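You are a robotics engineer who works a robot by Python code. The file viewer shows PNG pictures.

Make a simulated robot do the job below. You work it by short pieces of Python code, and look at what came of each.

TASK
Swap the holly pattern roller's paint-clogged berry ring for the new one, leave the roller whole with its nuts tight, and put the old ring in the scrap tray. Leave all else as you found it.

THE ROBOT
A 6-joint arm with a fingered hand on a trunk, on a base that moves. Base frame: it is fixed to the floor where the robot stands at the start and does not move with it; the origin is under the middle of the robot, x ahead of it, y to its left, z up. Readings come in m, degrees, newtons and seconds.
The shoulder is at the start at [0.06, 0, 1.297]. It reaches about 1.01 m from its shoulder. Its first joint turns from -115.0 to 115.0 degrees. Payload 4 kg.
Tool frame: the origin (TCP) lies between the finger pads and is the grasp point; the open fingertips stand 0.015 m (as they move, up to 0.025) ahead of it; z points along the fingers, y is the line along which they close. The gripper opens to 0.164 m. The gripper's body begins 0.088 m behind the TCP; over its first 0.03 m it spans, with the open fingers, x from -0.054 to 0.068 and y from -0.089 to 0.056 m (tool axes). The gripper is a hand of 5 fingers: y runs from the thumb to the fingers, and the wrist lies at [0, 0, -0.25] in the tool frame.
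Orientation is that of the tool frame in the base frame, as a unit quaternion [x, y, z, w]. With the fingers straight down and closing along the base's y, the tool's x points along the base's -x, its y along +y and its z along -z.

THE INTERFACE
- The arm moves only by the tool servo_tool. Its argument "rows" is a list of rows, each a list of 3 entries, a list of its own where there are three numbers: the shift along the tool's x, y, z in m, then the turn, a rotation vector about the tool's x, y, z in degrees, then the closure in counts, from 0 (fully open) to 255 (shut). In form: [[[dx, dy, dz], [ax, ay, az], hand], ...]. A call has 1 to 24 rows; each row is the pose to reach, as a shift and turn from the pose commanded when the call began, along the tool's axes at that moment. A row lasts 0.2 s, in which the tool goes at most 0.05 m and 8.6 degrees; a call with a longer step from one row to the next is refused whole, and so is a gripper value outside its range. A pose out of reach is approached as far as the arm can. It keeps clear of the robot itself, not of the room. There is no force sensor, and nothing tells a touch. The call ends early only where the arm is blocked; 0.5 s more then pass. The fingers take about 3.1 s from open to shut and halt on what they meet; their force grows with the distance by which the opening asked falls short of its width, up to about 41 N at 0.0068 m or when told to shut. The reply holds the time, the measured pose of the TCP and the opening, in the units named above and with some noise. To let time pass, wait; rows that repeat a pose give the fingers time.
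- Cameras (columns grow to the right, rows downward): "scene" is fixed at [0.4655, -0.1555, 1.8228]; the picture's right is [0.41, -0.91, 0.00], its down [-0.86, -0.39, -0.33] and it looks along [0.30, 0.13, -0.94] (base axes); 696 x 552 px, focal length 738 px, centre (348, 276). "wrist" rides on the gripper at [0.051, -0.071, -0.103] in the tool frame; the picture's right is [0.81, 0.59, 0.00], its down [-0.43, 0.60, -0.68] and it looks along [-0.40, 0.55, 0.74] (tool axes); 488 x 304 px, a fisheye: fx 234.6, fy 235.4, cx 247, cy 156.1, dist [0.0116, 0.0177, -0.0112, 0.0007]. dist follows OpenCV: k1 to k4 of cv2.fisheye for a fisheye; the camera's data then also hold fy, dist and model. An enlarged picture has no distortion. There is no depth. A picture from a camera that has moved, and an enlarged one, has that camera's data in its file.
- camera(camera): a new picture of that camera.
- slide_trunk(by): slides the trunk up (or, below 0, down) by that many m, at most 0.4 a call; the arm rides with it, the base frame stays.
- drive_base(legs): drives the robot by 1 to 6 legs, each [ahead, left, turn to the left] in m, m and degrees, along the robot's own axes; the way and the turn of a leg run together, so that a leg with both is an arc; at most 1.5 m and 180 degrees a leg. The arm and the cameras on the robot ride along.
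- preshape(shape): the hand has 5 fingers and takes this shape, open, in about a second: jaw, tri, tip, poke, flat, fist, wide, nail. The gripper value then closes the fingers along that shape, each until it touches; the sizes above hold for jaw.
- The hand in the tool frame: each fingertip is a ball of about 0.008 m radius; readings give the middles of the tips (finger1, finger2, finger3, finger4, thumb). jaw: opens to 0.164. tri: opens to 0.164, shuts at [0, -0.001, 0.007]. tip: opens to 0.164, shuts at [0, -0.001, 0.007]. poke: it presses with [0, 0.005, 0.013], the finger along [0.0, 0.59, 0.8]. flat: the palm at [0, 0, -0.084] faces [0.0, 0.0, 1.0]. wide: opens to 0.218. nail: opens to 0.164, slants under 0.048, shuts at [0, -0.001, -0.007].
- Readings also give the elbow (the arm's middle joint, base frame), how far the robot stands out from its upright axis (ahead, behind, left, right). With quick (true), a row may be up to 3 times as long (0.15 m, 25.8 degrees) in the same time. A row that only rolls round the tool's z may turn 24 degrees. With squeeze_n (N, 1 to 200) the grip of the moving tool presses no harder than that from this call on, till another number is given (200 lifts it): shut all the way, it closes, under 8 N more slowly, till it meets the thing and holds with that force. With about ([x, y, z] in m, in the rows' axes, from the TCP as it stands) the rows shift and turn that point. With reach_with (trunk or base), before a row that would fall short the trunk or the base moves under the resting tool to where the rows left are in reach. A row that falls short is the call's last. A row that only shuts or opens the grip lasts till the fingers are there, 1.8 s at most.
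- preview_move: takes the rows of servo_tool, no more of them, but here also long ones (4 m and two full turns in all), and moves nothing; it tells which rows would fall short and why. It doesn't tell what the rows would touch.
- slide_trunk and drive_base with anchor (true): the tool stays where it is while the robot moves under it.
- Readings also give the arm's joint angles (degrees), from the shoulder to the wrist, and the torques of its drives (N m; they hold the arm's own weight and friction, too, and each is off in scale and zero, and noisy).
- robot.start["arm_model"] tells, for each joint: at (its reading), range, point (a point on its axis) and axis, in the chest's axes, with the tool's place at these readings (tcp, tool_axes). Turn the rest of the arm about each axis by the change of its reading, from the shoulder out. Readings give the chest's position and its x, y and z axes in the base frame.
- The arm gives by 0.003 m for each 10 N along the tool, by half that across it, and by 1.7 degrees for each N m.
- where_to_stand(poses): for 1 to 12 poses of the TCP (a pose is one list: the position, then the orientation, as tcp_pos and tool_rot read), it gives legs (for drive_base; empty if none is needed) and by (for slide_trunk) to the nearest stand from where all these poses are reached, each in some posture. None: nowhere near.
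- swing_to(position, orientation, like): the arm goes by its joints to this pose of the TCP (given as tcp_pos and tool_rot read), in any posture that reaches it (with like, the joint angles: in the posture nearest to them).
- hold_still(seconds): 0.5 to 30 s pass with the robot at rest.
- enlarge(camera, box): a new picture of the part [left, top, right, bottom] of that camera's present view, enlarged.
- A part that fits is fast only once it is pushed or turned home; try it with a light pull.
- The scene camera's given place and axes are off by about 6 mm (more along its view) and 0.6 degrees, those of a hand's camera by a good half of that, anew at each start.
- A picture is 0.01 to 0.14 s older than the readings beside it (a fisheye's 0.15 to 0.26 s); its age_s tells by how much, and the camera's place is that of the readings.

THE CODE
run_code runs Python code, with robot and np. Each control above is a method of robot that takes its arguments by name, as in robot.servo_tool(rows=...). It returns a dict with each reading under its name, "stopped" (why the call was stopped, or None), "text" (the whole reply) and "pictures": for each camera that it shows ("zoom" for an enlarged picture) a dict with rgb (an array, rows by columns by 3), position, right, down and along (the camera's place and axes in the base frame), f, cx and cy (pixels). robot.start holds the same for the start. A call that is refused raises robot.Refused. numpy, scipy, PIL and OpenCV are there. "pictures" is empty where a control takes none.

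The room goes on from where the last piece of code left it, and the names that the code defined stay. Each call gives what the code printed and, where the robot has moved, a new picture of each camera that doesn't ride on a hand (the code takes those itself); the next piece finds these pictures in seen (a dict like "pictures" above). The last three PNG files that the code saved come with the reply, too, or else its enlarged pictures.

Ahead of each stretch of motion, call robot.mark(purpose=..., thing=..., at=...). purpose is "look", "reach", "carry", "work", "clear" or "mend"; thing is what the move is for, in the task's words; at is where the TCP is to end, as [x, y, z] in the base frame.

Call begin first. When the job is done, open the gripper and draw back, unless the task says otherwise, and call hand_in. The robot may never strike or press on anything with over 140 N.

Request:
begin()

```text
The code runs in /workdir/runs/start0.
time_s: 0.0
tcp_pos: [0.5183, 0.0021, 1.0709]
tool_rot: [0.0, 1.0, 0.0, -0.001]
opening: 0.1642
shape: jaw
fingertips: [[0.0847, -0.0284, 0.0071], [0.0536, 0.0735, 0.0069], [-0.0535, 0.0733, 0.0064], [-0.0847, -0.0279, 0.0068], [0.0003, -0.0901, 0.0074]]
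joint angles: [0.0, 22.3, 0.0, 118.1, 0.0, 39.6, -90.0]
joint torques: [-0.27, -17.28, -0.18, -6.71, -0.15, -0.03, 0.06]
elbow: [0.2285, 0.0006, 1.6114]
trunk travel left (down, up): [-0.825, 0.165]
robot x, y, heading: [-0.0036, 0.0003, -0.1]
stands out: [0.616, 0.333, 0.308, 0.308]
chest position: [0.0014, 0.0009, 1.297]
chest axes: [[1.0, 0.0, -0.0013], [0.0, 1.0, -0.0008], [0.0013, 0.0008, 1.0]]
at 0 s; pictures: scene
```

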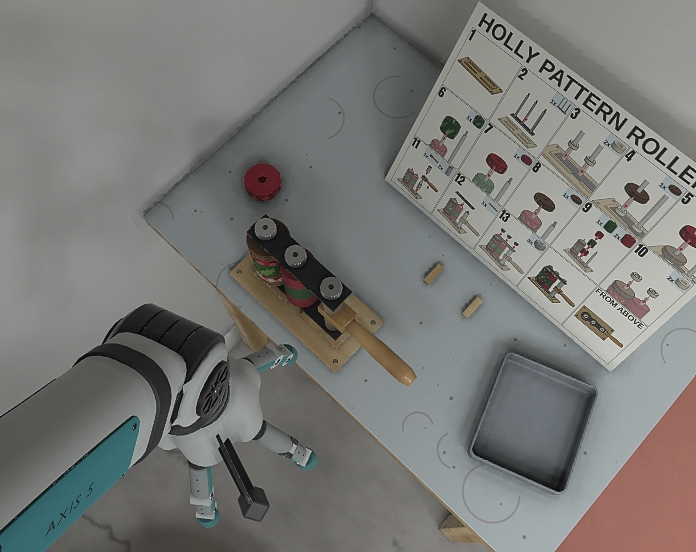

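```python
from PIL import Image
print(robot.start.keys())
print(robot.start['arm_model'])
def z(box,name,cam='scene'):
    r=robot.enlarge(camera=cam,box=box)
    p=r['pictures']['zoom']
    Image.fromarray(p['rgb']).save(name)
    print(p['rgb'].shape,{k:v for k,v in p.items() if k!='rgb'})
    return p
z([380,0,696,380],'a.png')
z([215,150,435,400],'b.png')
r=robot.camera(camera='wrist')
Image.fromarray(r['pictures']['wrist']['rgb']).save('c.png')
print({k:v for k,v in r['pictures']['wrist'].items() if k!='rgb'})
```

```text
dict_keys(['stopped', 'text', 'time_s', 'tcp_pos', 'tool_rot', 'opening', 'shape', 'fingertips', 'joint angles', 'joint torques', 'elbow', 'trunk travel left (down, up)', 'robot x, y, heading', 'stands out', 'chest position', 'chest axes', 'pictures', 'arm_model'])
{'at': [-0.04, 22.3, 0.0, 118.08, 0.0, 39.6, -89.96], 'range': [[-112.0, 112.0], [-18.0, 155.0], [0.0, 0.0], [2.0, 147.0], [-164.0, 164.0], [-81.0, 81.0], [-172.0, 172.0]], 'point': [[0.0584, -0.001, -0.0996], [0.0583, -0.0011, 0.0004], [0.0983, -0.0011, 0.0984], [0.2278, -0.0012, 0.3122], [0.3404, -0.0011, 0.2376], [0.5159, -0.0008, 0.0261], [0.5161, -0.0007, -0.0439]], 'axis': [[0.0013, 0.0008, -1.0], [-0.0007, 1.0, 0.0008], [0.0, 0.0, 0.0], [-0.0007, 1.0, 0.0008], [0.6388, 0.0011, -0.7694], [-0.0008, 1.0, 0.0008], [0.0016, 0.0008, -1.0]], 'slides': [False, False, False, False, False, False, False], 'tcp': [0.5164, -0.0006, -0.2239], 'tool_axes': [[-1.0, 0.0, -0.0016], [0.0, 1.0, 0.0008], [0.0016, 0.0008, -1.0]]}
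(552, 696, 3) {'position': array([ 0.4655, -0.1555,  1.8228]), 'right': array([ 0.4082, -0.9129,  0.    ]), 'down': array([-0.8623, -0.3855, -0.3284]), 'along': array([ 0.2998,  0.1341, -0.9445]), 'f': 1071.5, 'cx': 190.5, 'cy': 400.9, 'age_s': 0.048}
(552, 696, 3) {'position': array([ 0.4655, -0.1555,  1.8228]), 'right': array([ 0.4082, -0.9129,  0.    ]), 'down': array([-0.8623, -0.3855, -0.3284]), 'along': array([ 0.2998,  0.1341, -0.9445]), 'f': 1628.7, 'cx': 398.8, 'cy': 278.2, 'age_s': 0.048}
{'position': array([ 0.4681, -0.0706,  1.1737]), 'right': array([-0.809 ,  0.5878, -0.0011]), 'down': array([0.4324, 0.5965, 0.6762]), 'along': array([ 0.3982,  0.5465, -0.7368]), 'f': 234.6, 'cx': 247.0, 'cy': 156.1, 'fy': 235.4, 'dist': array([ 0.0116,  0.0177, -0.0112,  0.0007]), 'model': 'fisheye', 'age_s': 0.183}
at 0 s; pictures: a.png, b.png, c.png
```

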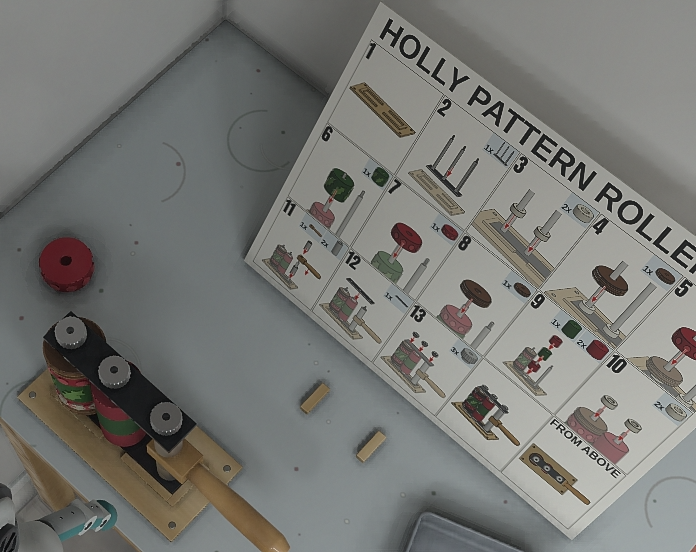

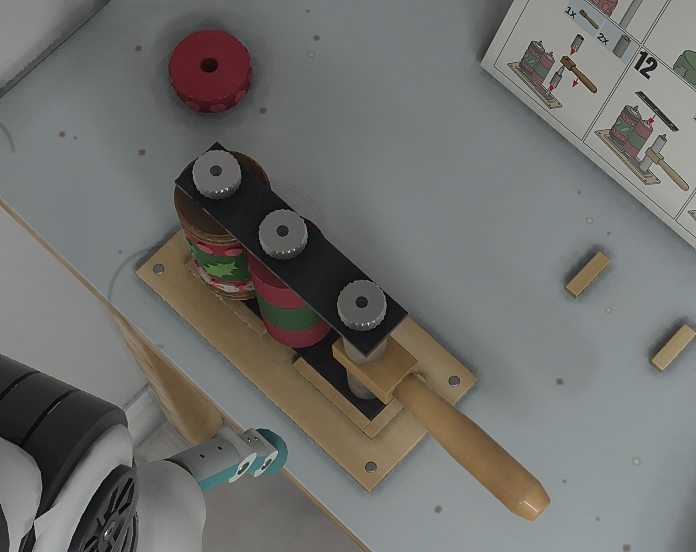

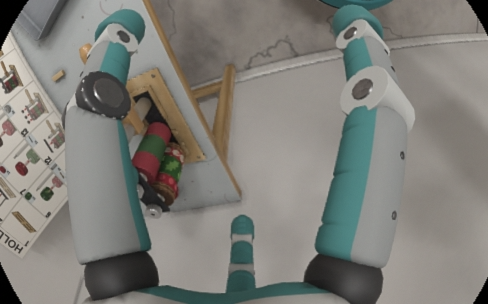

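```python
def zr(box,name,ang=0,cam='scene',sc=1.5):
    r=robot.enlarge(camera=cam,box=box)
    p=r['pictures']['zoom']
    im=Image.fromarray(p['rgb'])
    im=im.resize((int(im.width*sc),int(im.height*sc)),Image.LANCZOS)
    if ang: im=im.rotate(ang,Image.BICUBIC,expand=True)
    im.save(name)
    return p
zr([440,30,600,157],'a.png',30)
zr([550,90,696,206],'b.png',30)
zr([385,95,545,222],'c.png',30)
```

```text
at 0 s; pictures: a.png, b.png, c.png
```

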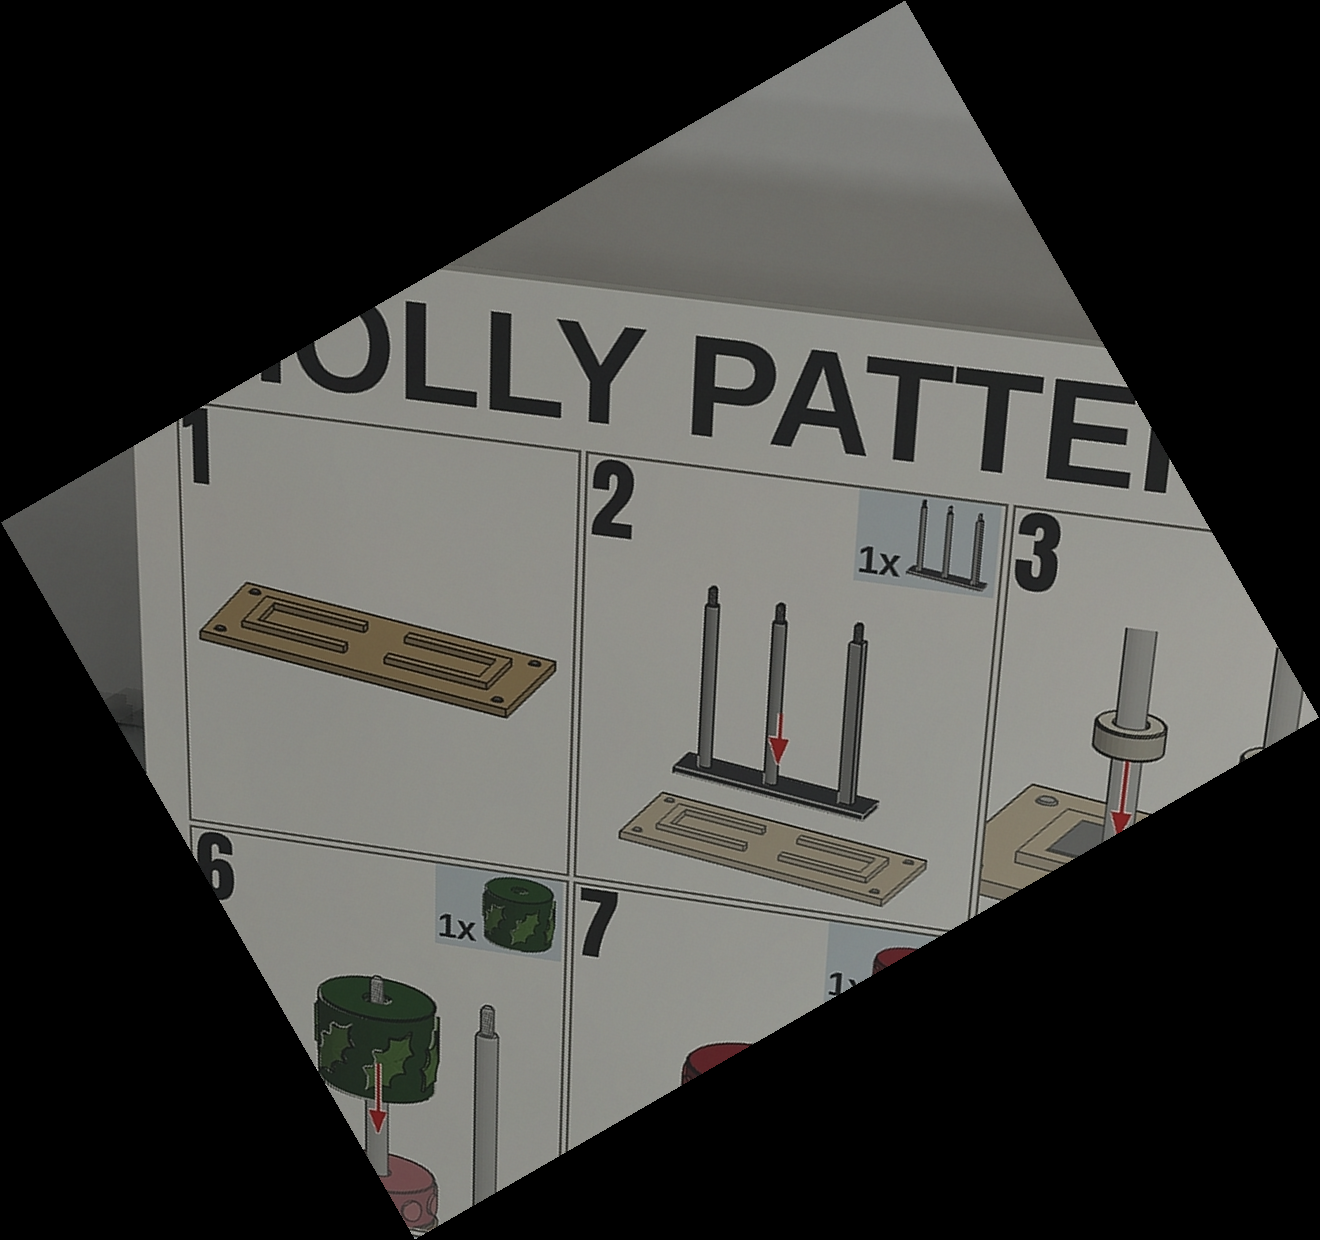

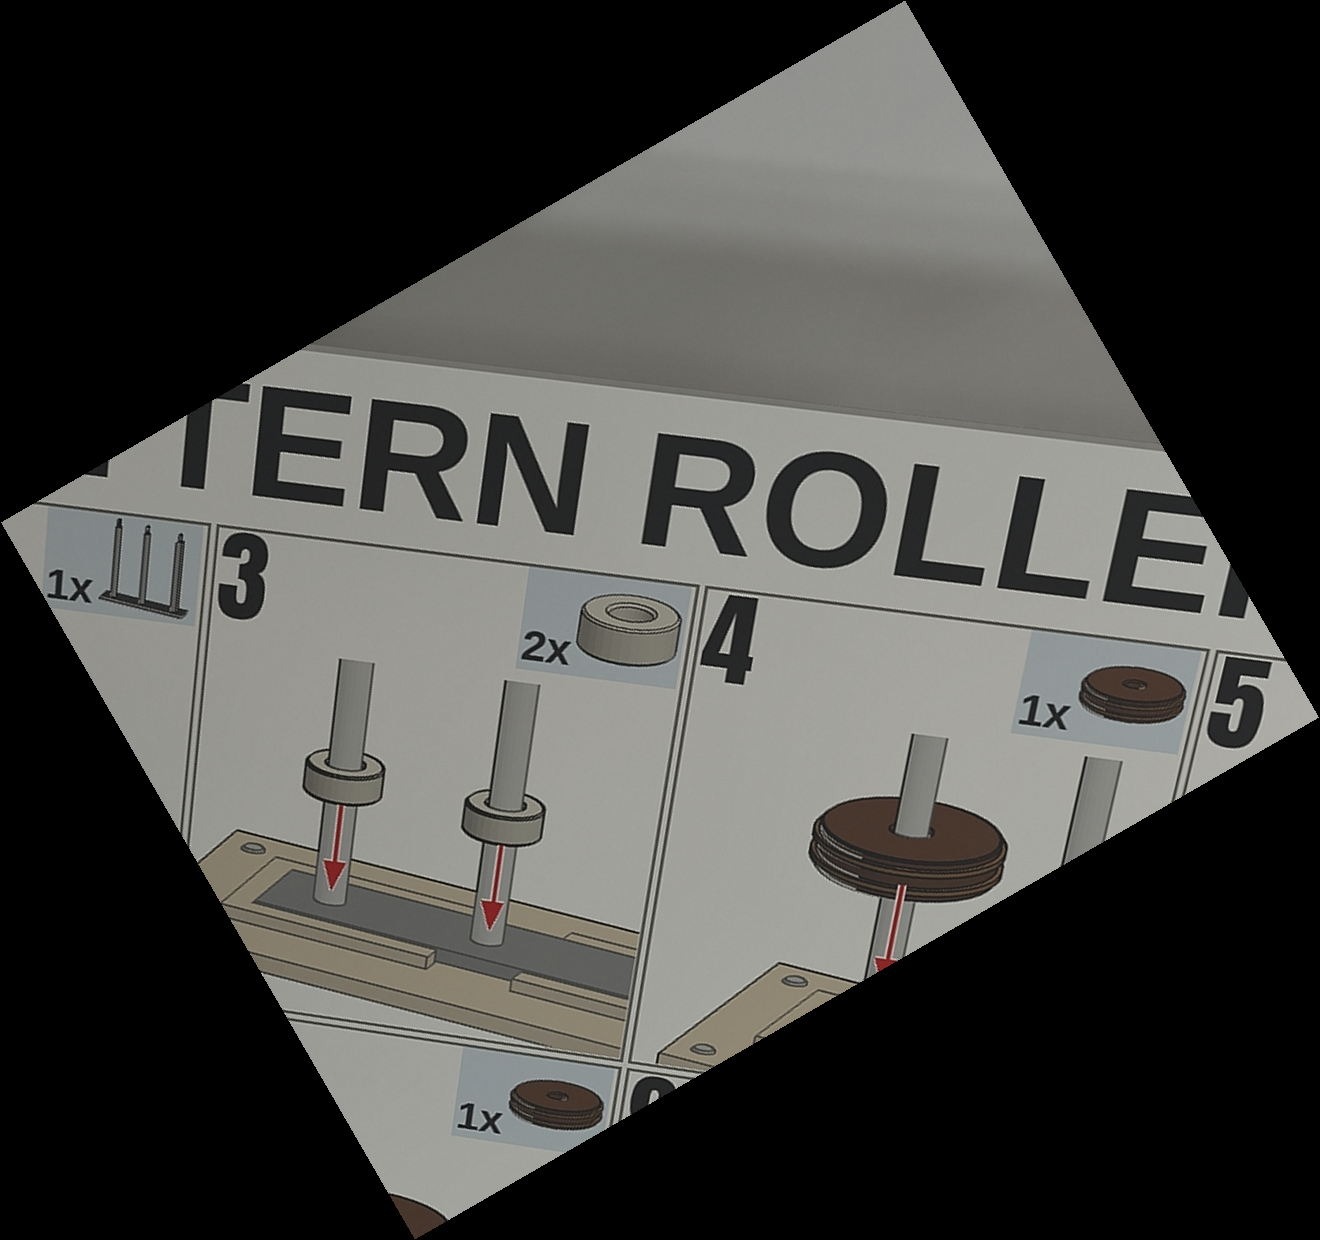

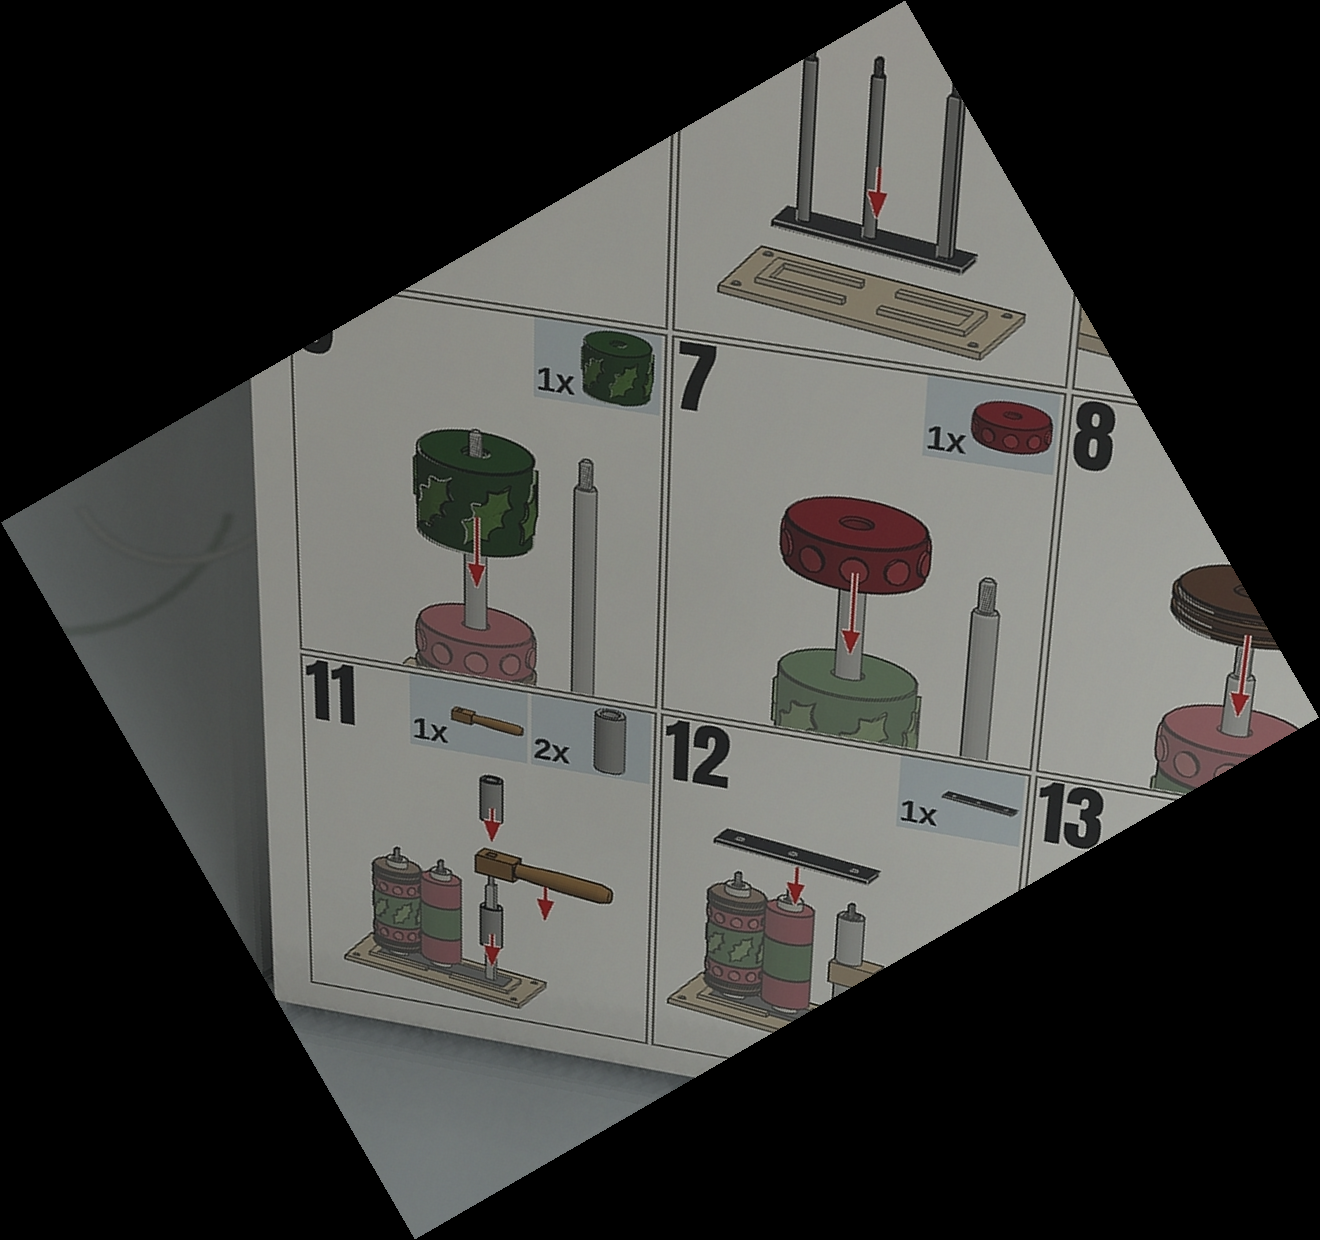

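```python
zr([430,165,580,284],'a.png',30)
zr([520,200,680,327],'b.png',30)
zr([600,160,696,290],'c.png',30)
```

```text
at 0 s; pictures: a.png, b.png, c.png
```

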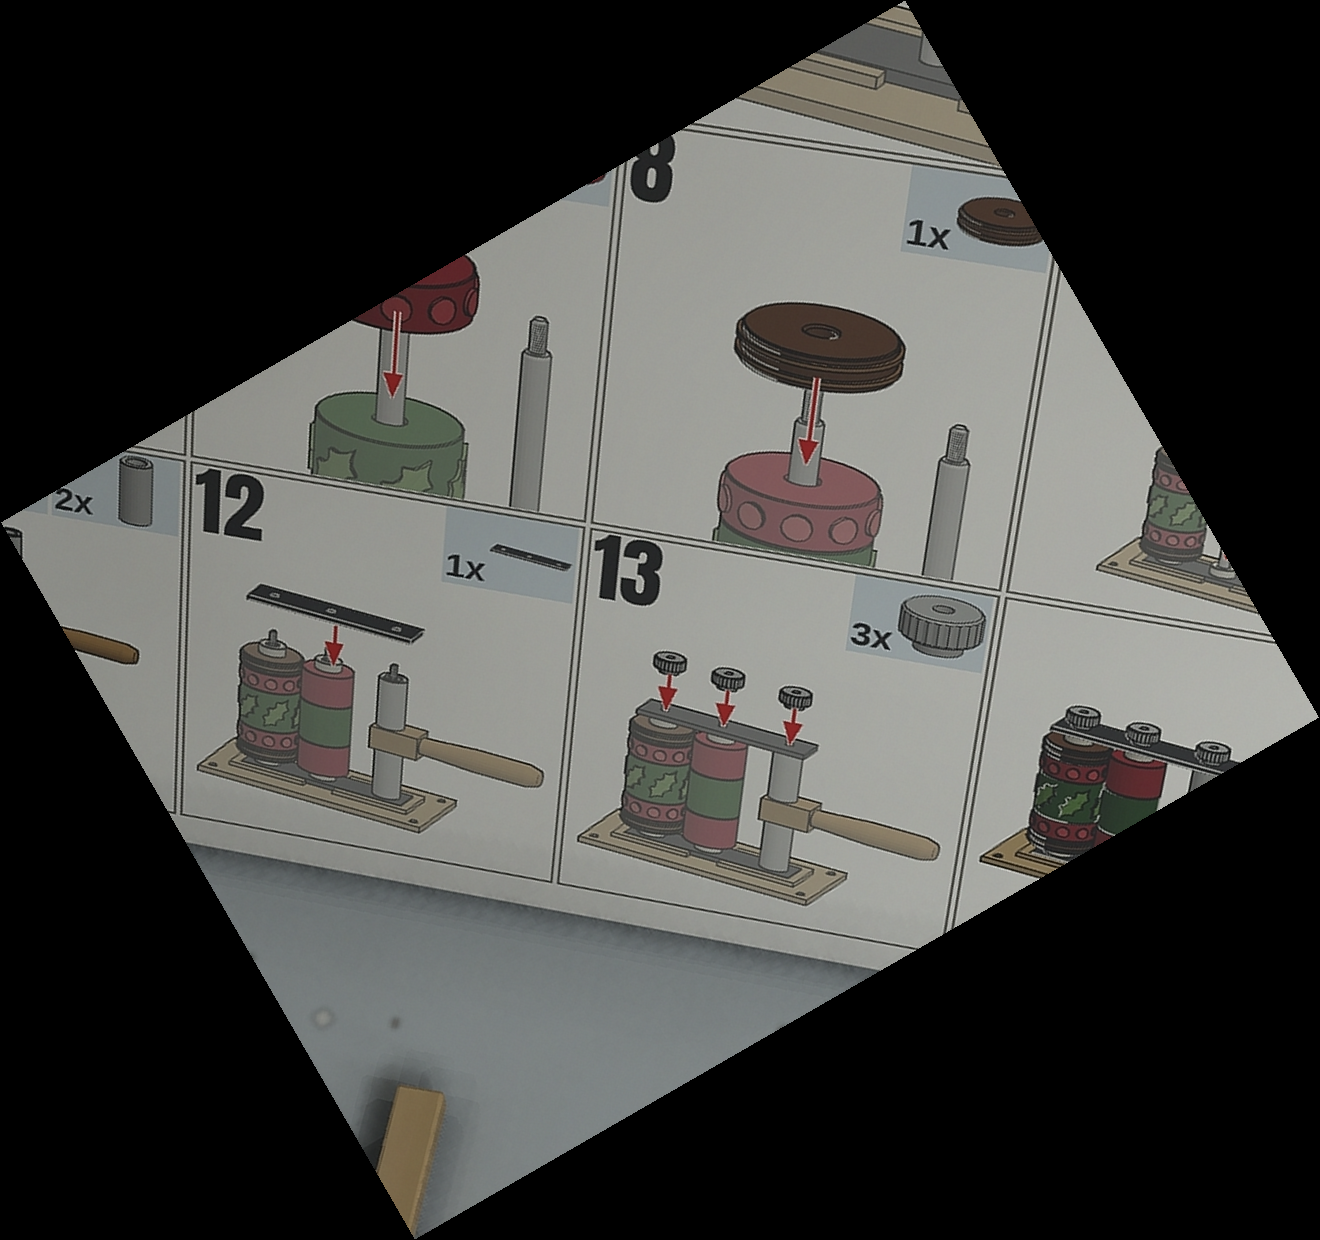

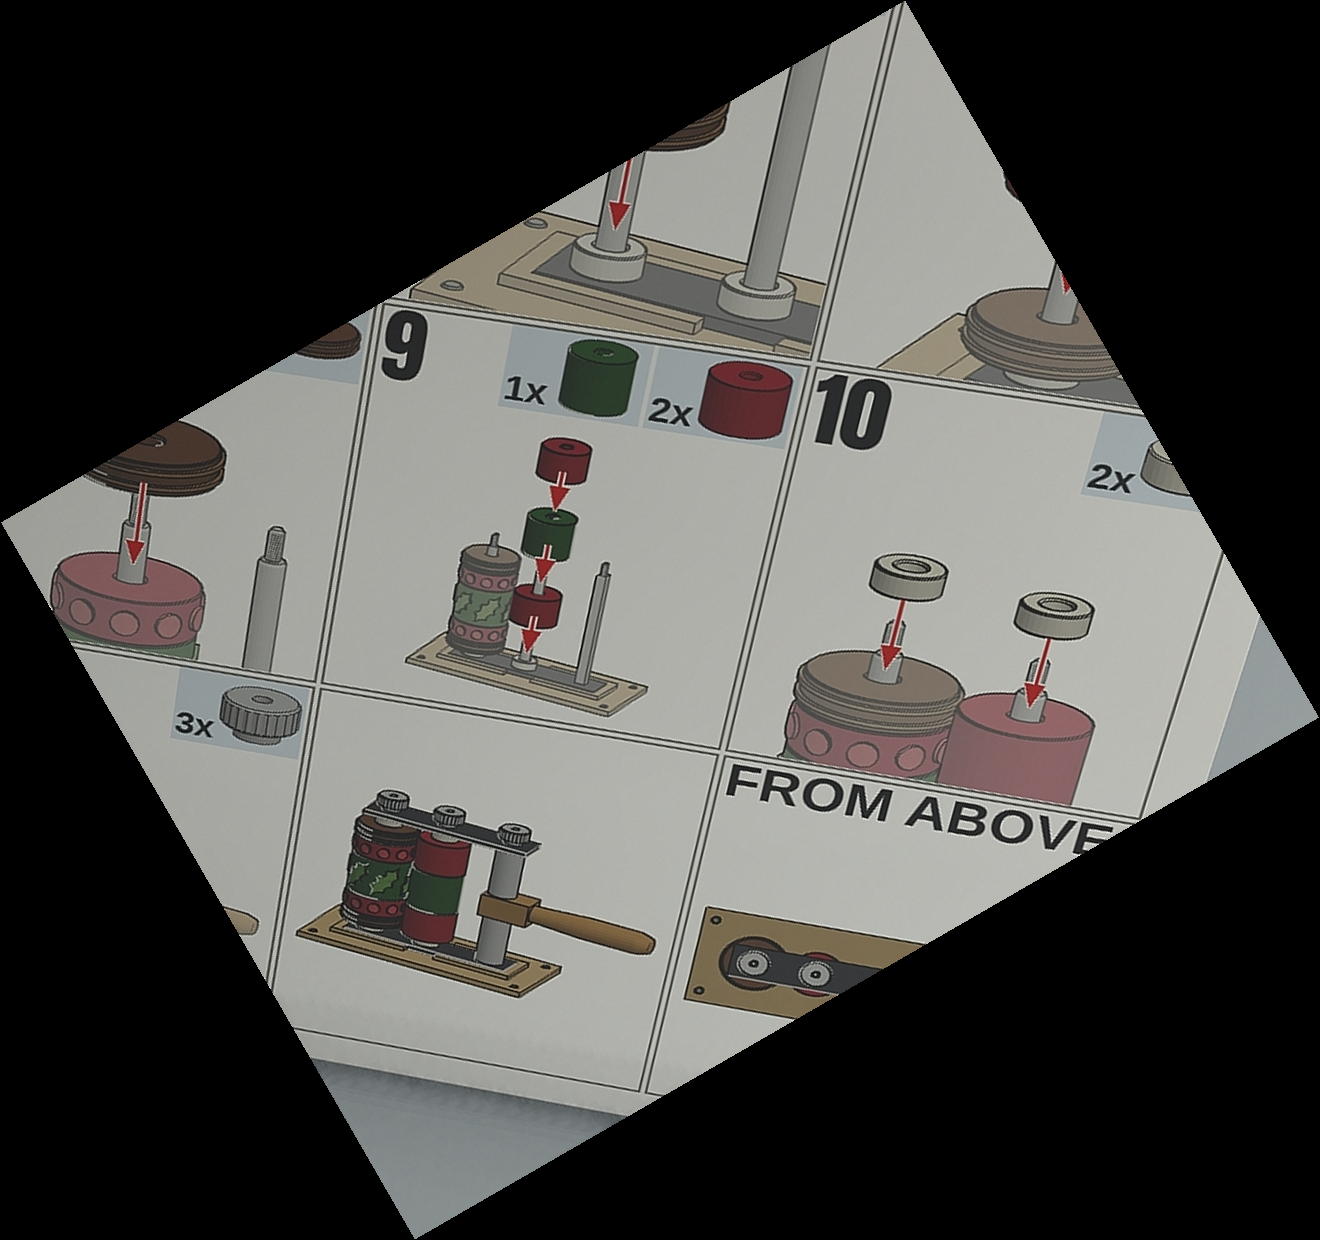

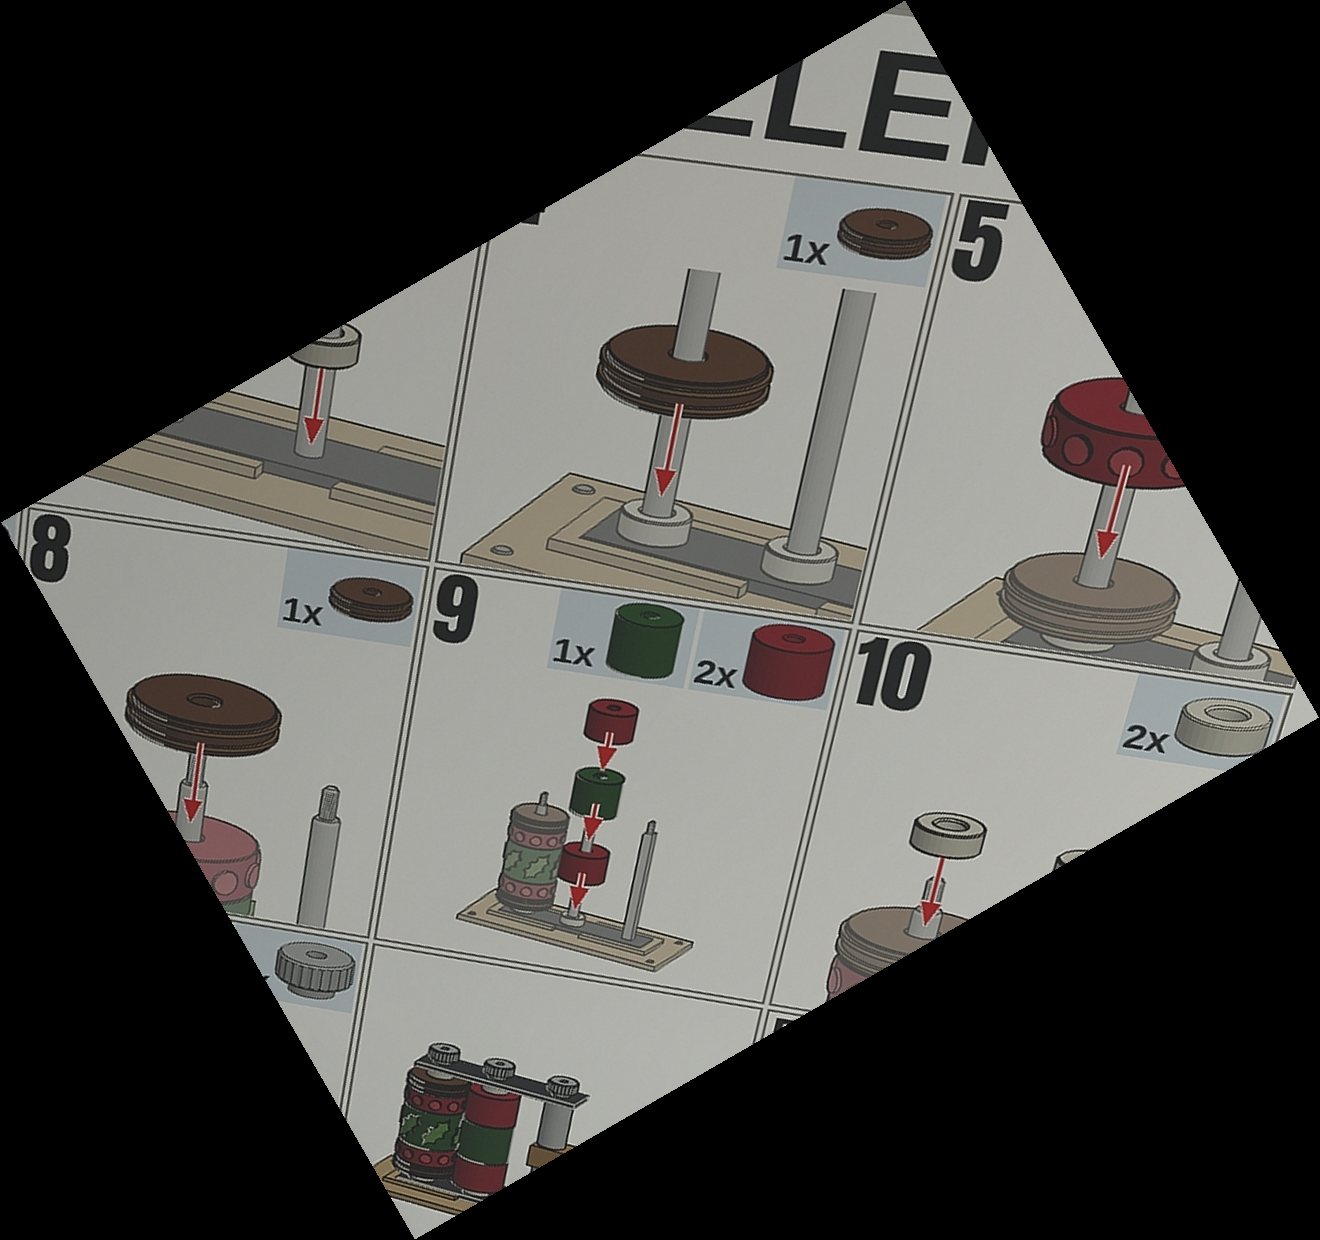

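```python
zr([225,205,341,297],'a.png',0)
zr([270,255,386,347],'b.png',0)
zr([110,110,220,230],'c.png',0,cam='wrist')
```

```text
at 0 s; pictures: a.png, b.png, c.png
```

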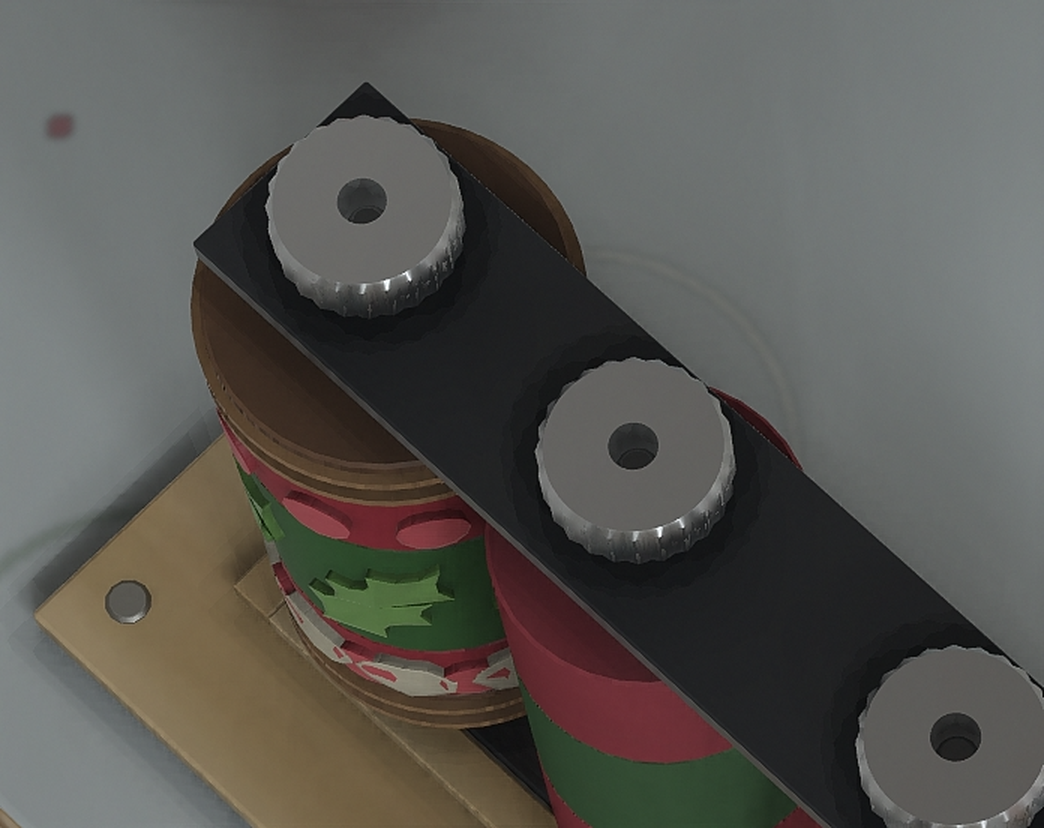

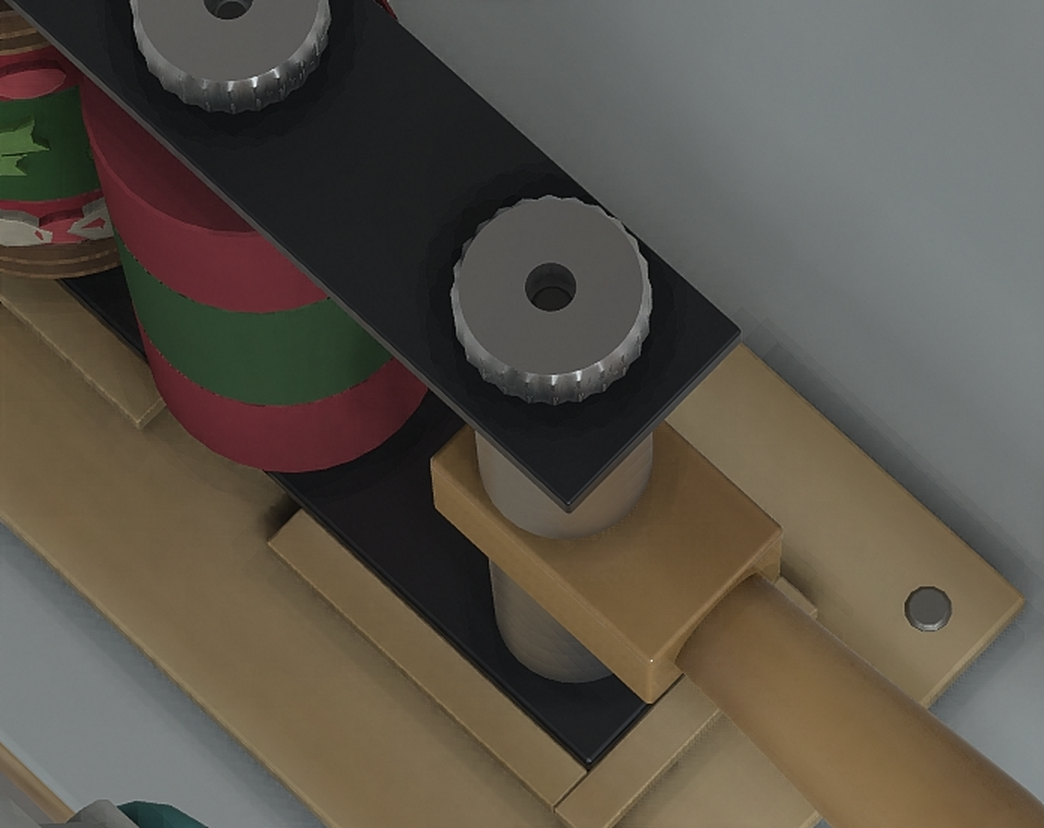

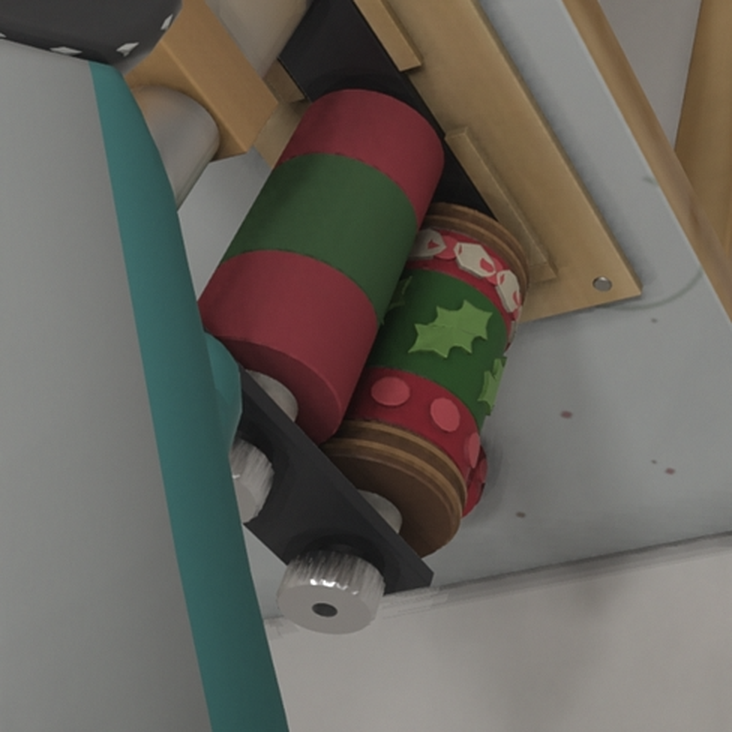

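```python
import cv2
from scipy.spatial.transform import Rotation as R
from scipy.optimize import least_squares
np.set_printoptions(precision=4,suppress=True,linewidth=160)
def ray(p,u,v):
    if p.get('model')=='fisheye':
        K=np.array([[p['f'],0,p['cx']],[0,p['fy'],p['cy']],[0,0,1]])
        x,y=cv2.fisheye.undistortPoints(np.array([[[u,v]]],float),K,np.array(p['dist']))[0,0]
    else:
        x,y=(u-p['cx'])/p['f'],(v-p['cy'])/p.get('fy',p['f'])
    d=p['along']+x*p['right']+y*p['down']
    return np.array(p['position']),d/np.linalg.norm(d)
def proj(p,X):
    X=np.atleast_2d(X)-p['position']
    c=np.stack([X@p['right'],X@p['down'],X@p['along']],1)
    if p.get('model')=='fisheye':
        r=np.hypot(c[:,0],c[:,1]);th=np.arctan2(r,c[:,2]);k=p['dist']
        td=th*(1+k[0]*th**2+k[1]*th**4+k[2]*th**6+k[3]*th**8)
        return np.stack([p['cx']+p['f']*td*c[:,0]/r,p['cy']+p['fy']*td*c[:,1]/r],1)
    return np.stack([p['cx']+p['f']*c[:,0]/c[:,2],p['cy']+p.get('fy',p['f'])*c[:,1]/c[:,2]],1)
def onz(p,u,v,z):
    o,d=ray(p,u,v);return o+d*(z-o[2])/d[2]
def tri(rs):
    A=sum(np.eye(3)-np.outer(d,d) for o,d in rs);b=sum((np.eye(3)-np.outer(d,d))@o for o,d in rs)
    X=np.linalg.solve(A,b)
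    return X,[round(float(np.linalg.norm(np.cross(X-o,d))),4) for o,d in rs]
def zz(box,name=None,cam='scene',sc=1.5):
    p=dict(robot.enlarge(camera=cam,box=[int(round(b)) for b in box])['pictures']['zoom'])
    if sc!=1:
        im=cv2.resize(p['rgb'],None,fx=sc,fy=sc,interpolation=cv2.INTER_CUBIC)
        p['rgb']=im;p['f']*=sc;p['cx']*=sc;p['cy']*=sc
        if 'fy' in p:p['fy']*=sc
    if name: Image.fromarray(p['rgb']).save(name)
    return p
A0=zz([225,205,341,297]);B0=zz([270,255,386,347]);C0=zz([110,110,220,230],cam='wrist')
print({k:v for k,v in C0.items() if k!='rgb'})
print('nut1',tri([ray(A0,361,200),ray(C0,324,610)]))
print('screw',tri([ray(A0,128,601),ray(C0,602,283)]))
print('corner',tri([ray(A0,35,612),ray(C0,641,294)]))
print('bar corner',tri([ray(A0,194,243),ray(C0,431,587)]))
print('rail',tri([ray(B0,139,428),ray(C0,465,126)]))
print('rail2',tri([ray(B0,268,544),ray(C0,422,66)]))
D0=zz([100,20,220,130],'a.png',cam='wrist')
E0=zz([215,140,331,232],'b.png')
F0=zz([400,240,516,332],'c.png')
```

```text
{'position': array([ 0.4681, -0.0706,  1.1737]), 'right': array([-0.809 ,  0.5878, -0.0011]), 'down': array([0.4324, 0.5965, 0.6762]), 'along': array([ 0.3982,  0.5465, -0.7368]), 'f': 1242.3000000000002, 'cx': 860.8499999999999, 'cy': 276.9, 'age_s': 0.183}
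nut1 (array([0.7452, 0.0773, 0.9953]), [0.0025, 0.0025])
screw (array([0.7199, 0.1221, 0.8476]), [0.003, 0.003])
corner (array([0.7127, 0.1347, 0.8468]), [0.0031, 0.0031])
bar corner (array([0.7354, 0.0997, 0.9801]), [0.0025, 0.0025])
rail (array([0.7029, 0.0429, 0.8547]), [0.0017, 0.0017])
rail2 (array([0.6926, 0.0172, 0.8607]), [0.0005, 0.0005])
at 0 s; pictures: a.png, b.png, c.png
```

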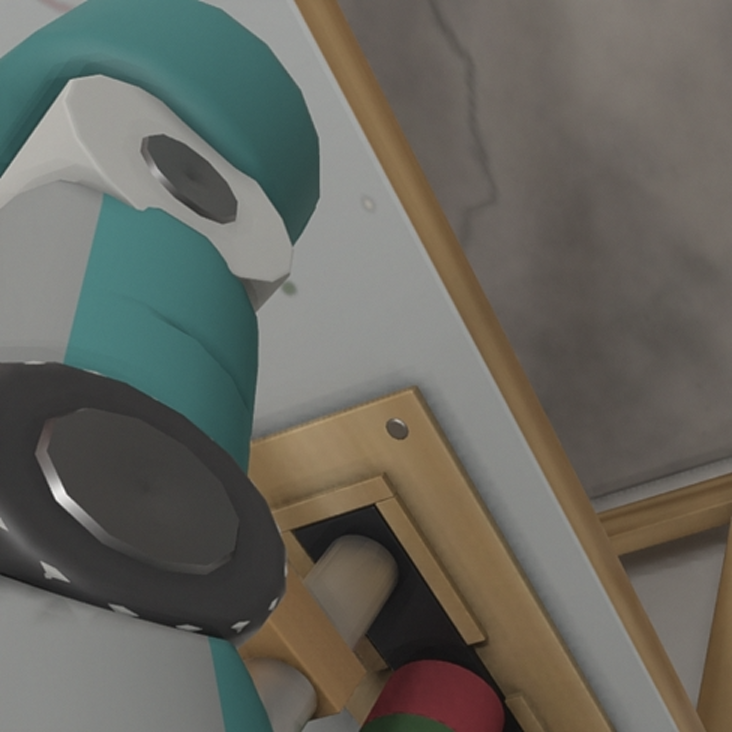

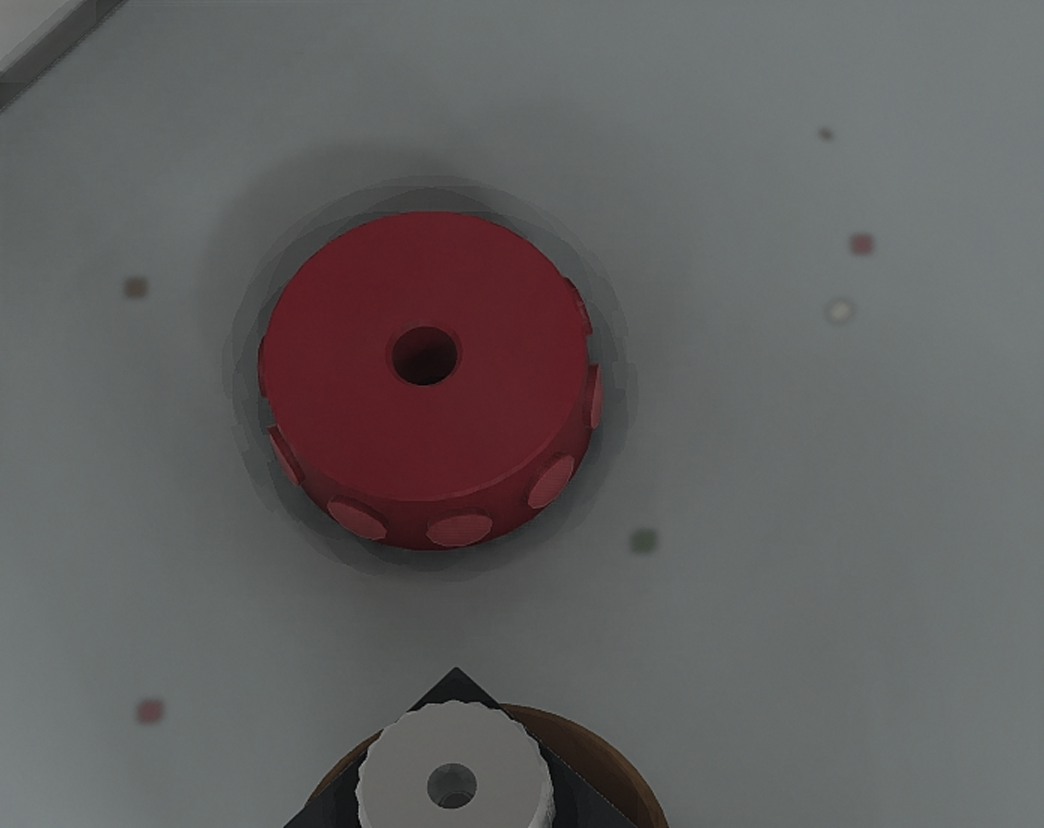

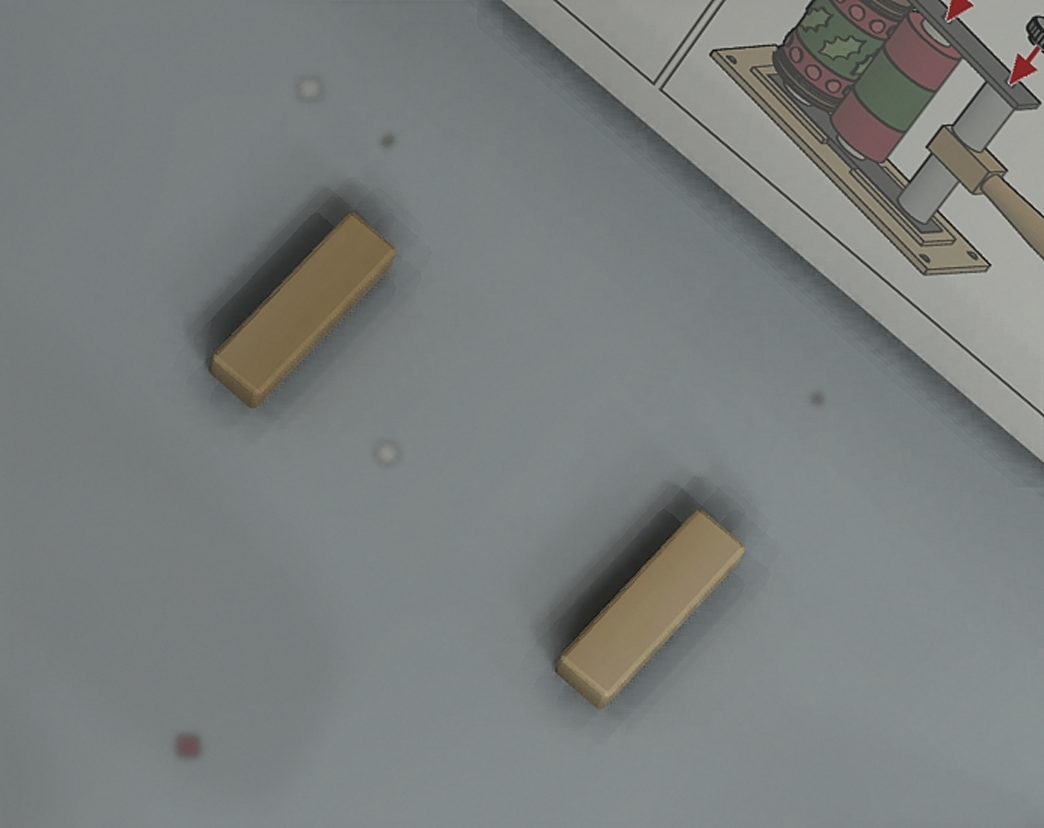

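```python
S0=robot.start['pictures']['scene']
zt=0.84
for n,(u,v) in dict(n1=(361,200),n2=(633,446),n3=(955,737)).items(): print(n,onz(A0,u,v,0.995))
print('nut dia',np.linalg.norm(onz(A0,268,200,0.995)-onz(A0,458,196,0.995)), 'hole',np.linalg.norm(onz(A0,337,200,0.995)-onz(A0,386,200,0.995)))
bc=[onz(A0,194,243,.979),onz(A0,366,82,.979),onz(B0,741,330,.979),onz(B0,568,503,.979)]
print('bar',np.array(bc),[np.linalg.norm(bc[i]-bc[i-1]) for i in range(4)])
print('new ring',onz(E0,424,354,zt+.02),np.linalg.norm(onz(E0,264,356,zt+.02)-onz(E0,587,354,zt+.02)),np.linalg.norm(onz(E0,392,356,zt+.02)-onz(E0,457,354,zt+.02)),np.linalg.norm(onz(E0,386,356,zt+.02)-onz(E0,462,354,zt+.02)))
for q in [(353,212),(396,250),(255,392),(213,356),(701,510),(745,547),(603,695),(558,657)]: print('blk',onz(F0,*q,zt+.012))
for q in [(508,352),(598,388),(562,495),(467,456)]: print('tray',onz(S0,*q,zt+.03))
for q in [(143,214),(372,14),(495,552),(556,552),(696,378)]: print('table',onz(S0,*q,zt))
for q in [(385,180),(610,370)]: print('sheet',onz(S0,*q,zt))
for q in [(229,272),(337,372),(384,322)]: print('plate',onz(S0,*q,zt+.007))
print('handle end',onz(S0,410,378,0.92))
p=zz([440,330,620,510],'a.png')
p=zz([120,0,480,290],'b.png')
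print(robot.where_to_stand(poses=[[0.745,0.077,1.08,0,1,0,0],[0.86,0.12,0.85,0,1,0,0],[0.62,-0.35,0.9,0,1,0,0],[0.85,0.0,0.85,0,1,0,0]])['text'])
```

```text
n1 [0.7444 0.0797 0.995 ]
n2 [0.7273 0.0309 0.995 ]
n3 [ 0.7077 -0.0253  0.995 ]
nut dia 0.02566282490781831 hole 0.006621425903530078
bar [[ 0.7347  0.1024  0.979 ]
 [ 0.766   0.0914  0.979 ]
 [ 0.7173 -0.0486  0.979 ]
 [ 0.6859 -0.0375  0.979 ]] [np.float64(0.14809939350812013), np.float64(0.03316559798172837), np.float64(0.14828270579348837), np.float64(0.03326115844696733)]
new ring [0.8556 0.1552 0.86  ] 0.05195094896286604 0.010449491750931166 0.012218248838846263
blk [ 0.8427 -0.1269  0.852 ]
blk [ 0.8396 -0.1353  0.852 ]
blk [ 0.809 -0.124  0.852]
blk [ 0.8118 -0.1159  0.852 ]
blk [ 0.8193 -0.1936  0.852 ]
blk [ 0.8164 -0.2019  0.852 ]
blk [ 0.7856 -0.1905  0.852 ]
blk [ 0.7884 -0.1821  0.852 ]
tray [ 0.7572 -0.2564  0.87  ]
tray [ 0.7599 -0.3796  0.87  ]
tray [ 0.6138 -0.3797  0.87  ]
tray [ 0.6098 -0.2552  0.87  ]
table [0.7429 0.2949 0.84  ]
table [1.2008 0.131  0.84  ]
table [ 0.5194 -0.3324  0.84  ]
table [ 0.5504 -0.4019  0.84  ]
table [ 0.836  -0.5029  0.84  ]
sheet [ 0.9369 -0.0046  0.84  ]
sheet [ 0.7992 -0.3939  0.84  ]
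plate [0.7125 0.1379 0.847 ]
plate [ 0.6449 -0.0591  0.847 ]
plate [ 0.7344 -0.0893  0.847 ]
handle end [ 0.6615 -0.1518  0.92  ]
legs: [[0.225, 0.075, 0.0]]
by: 0.0
at 0 s; pictures: scene, a.png, b.png
```

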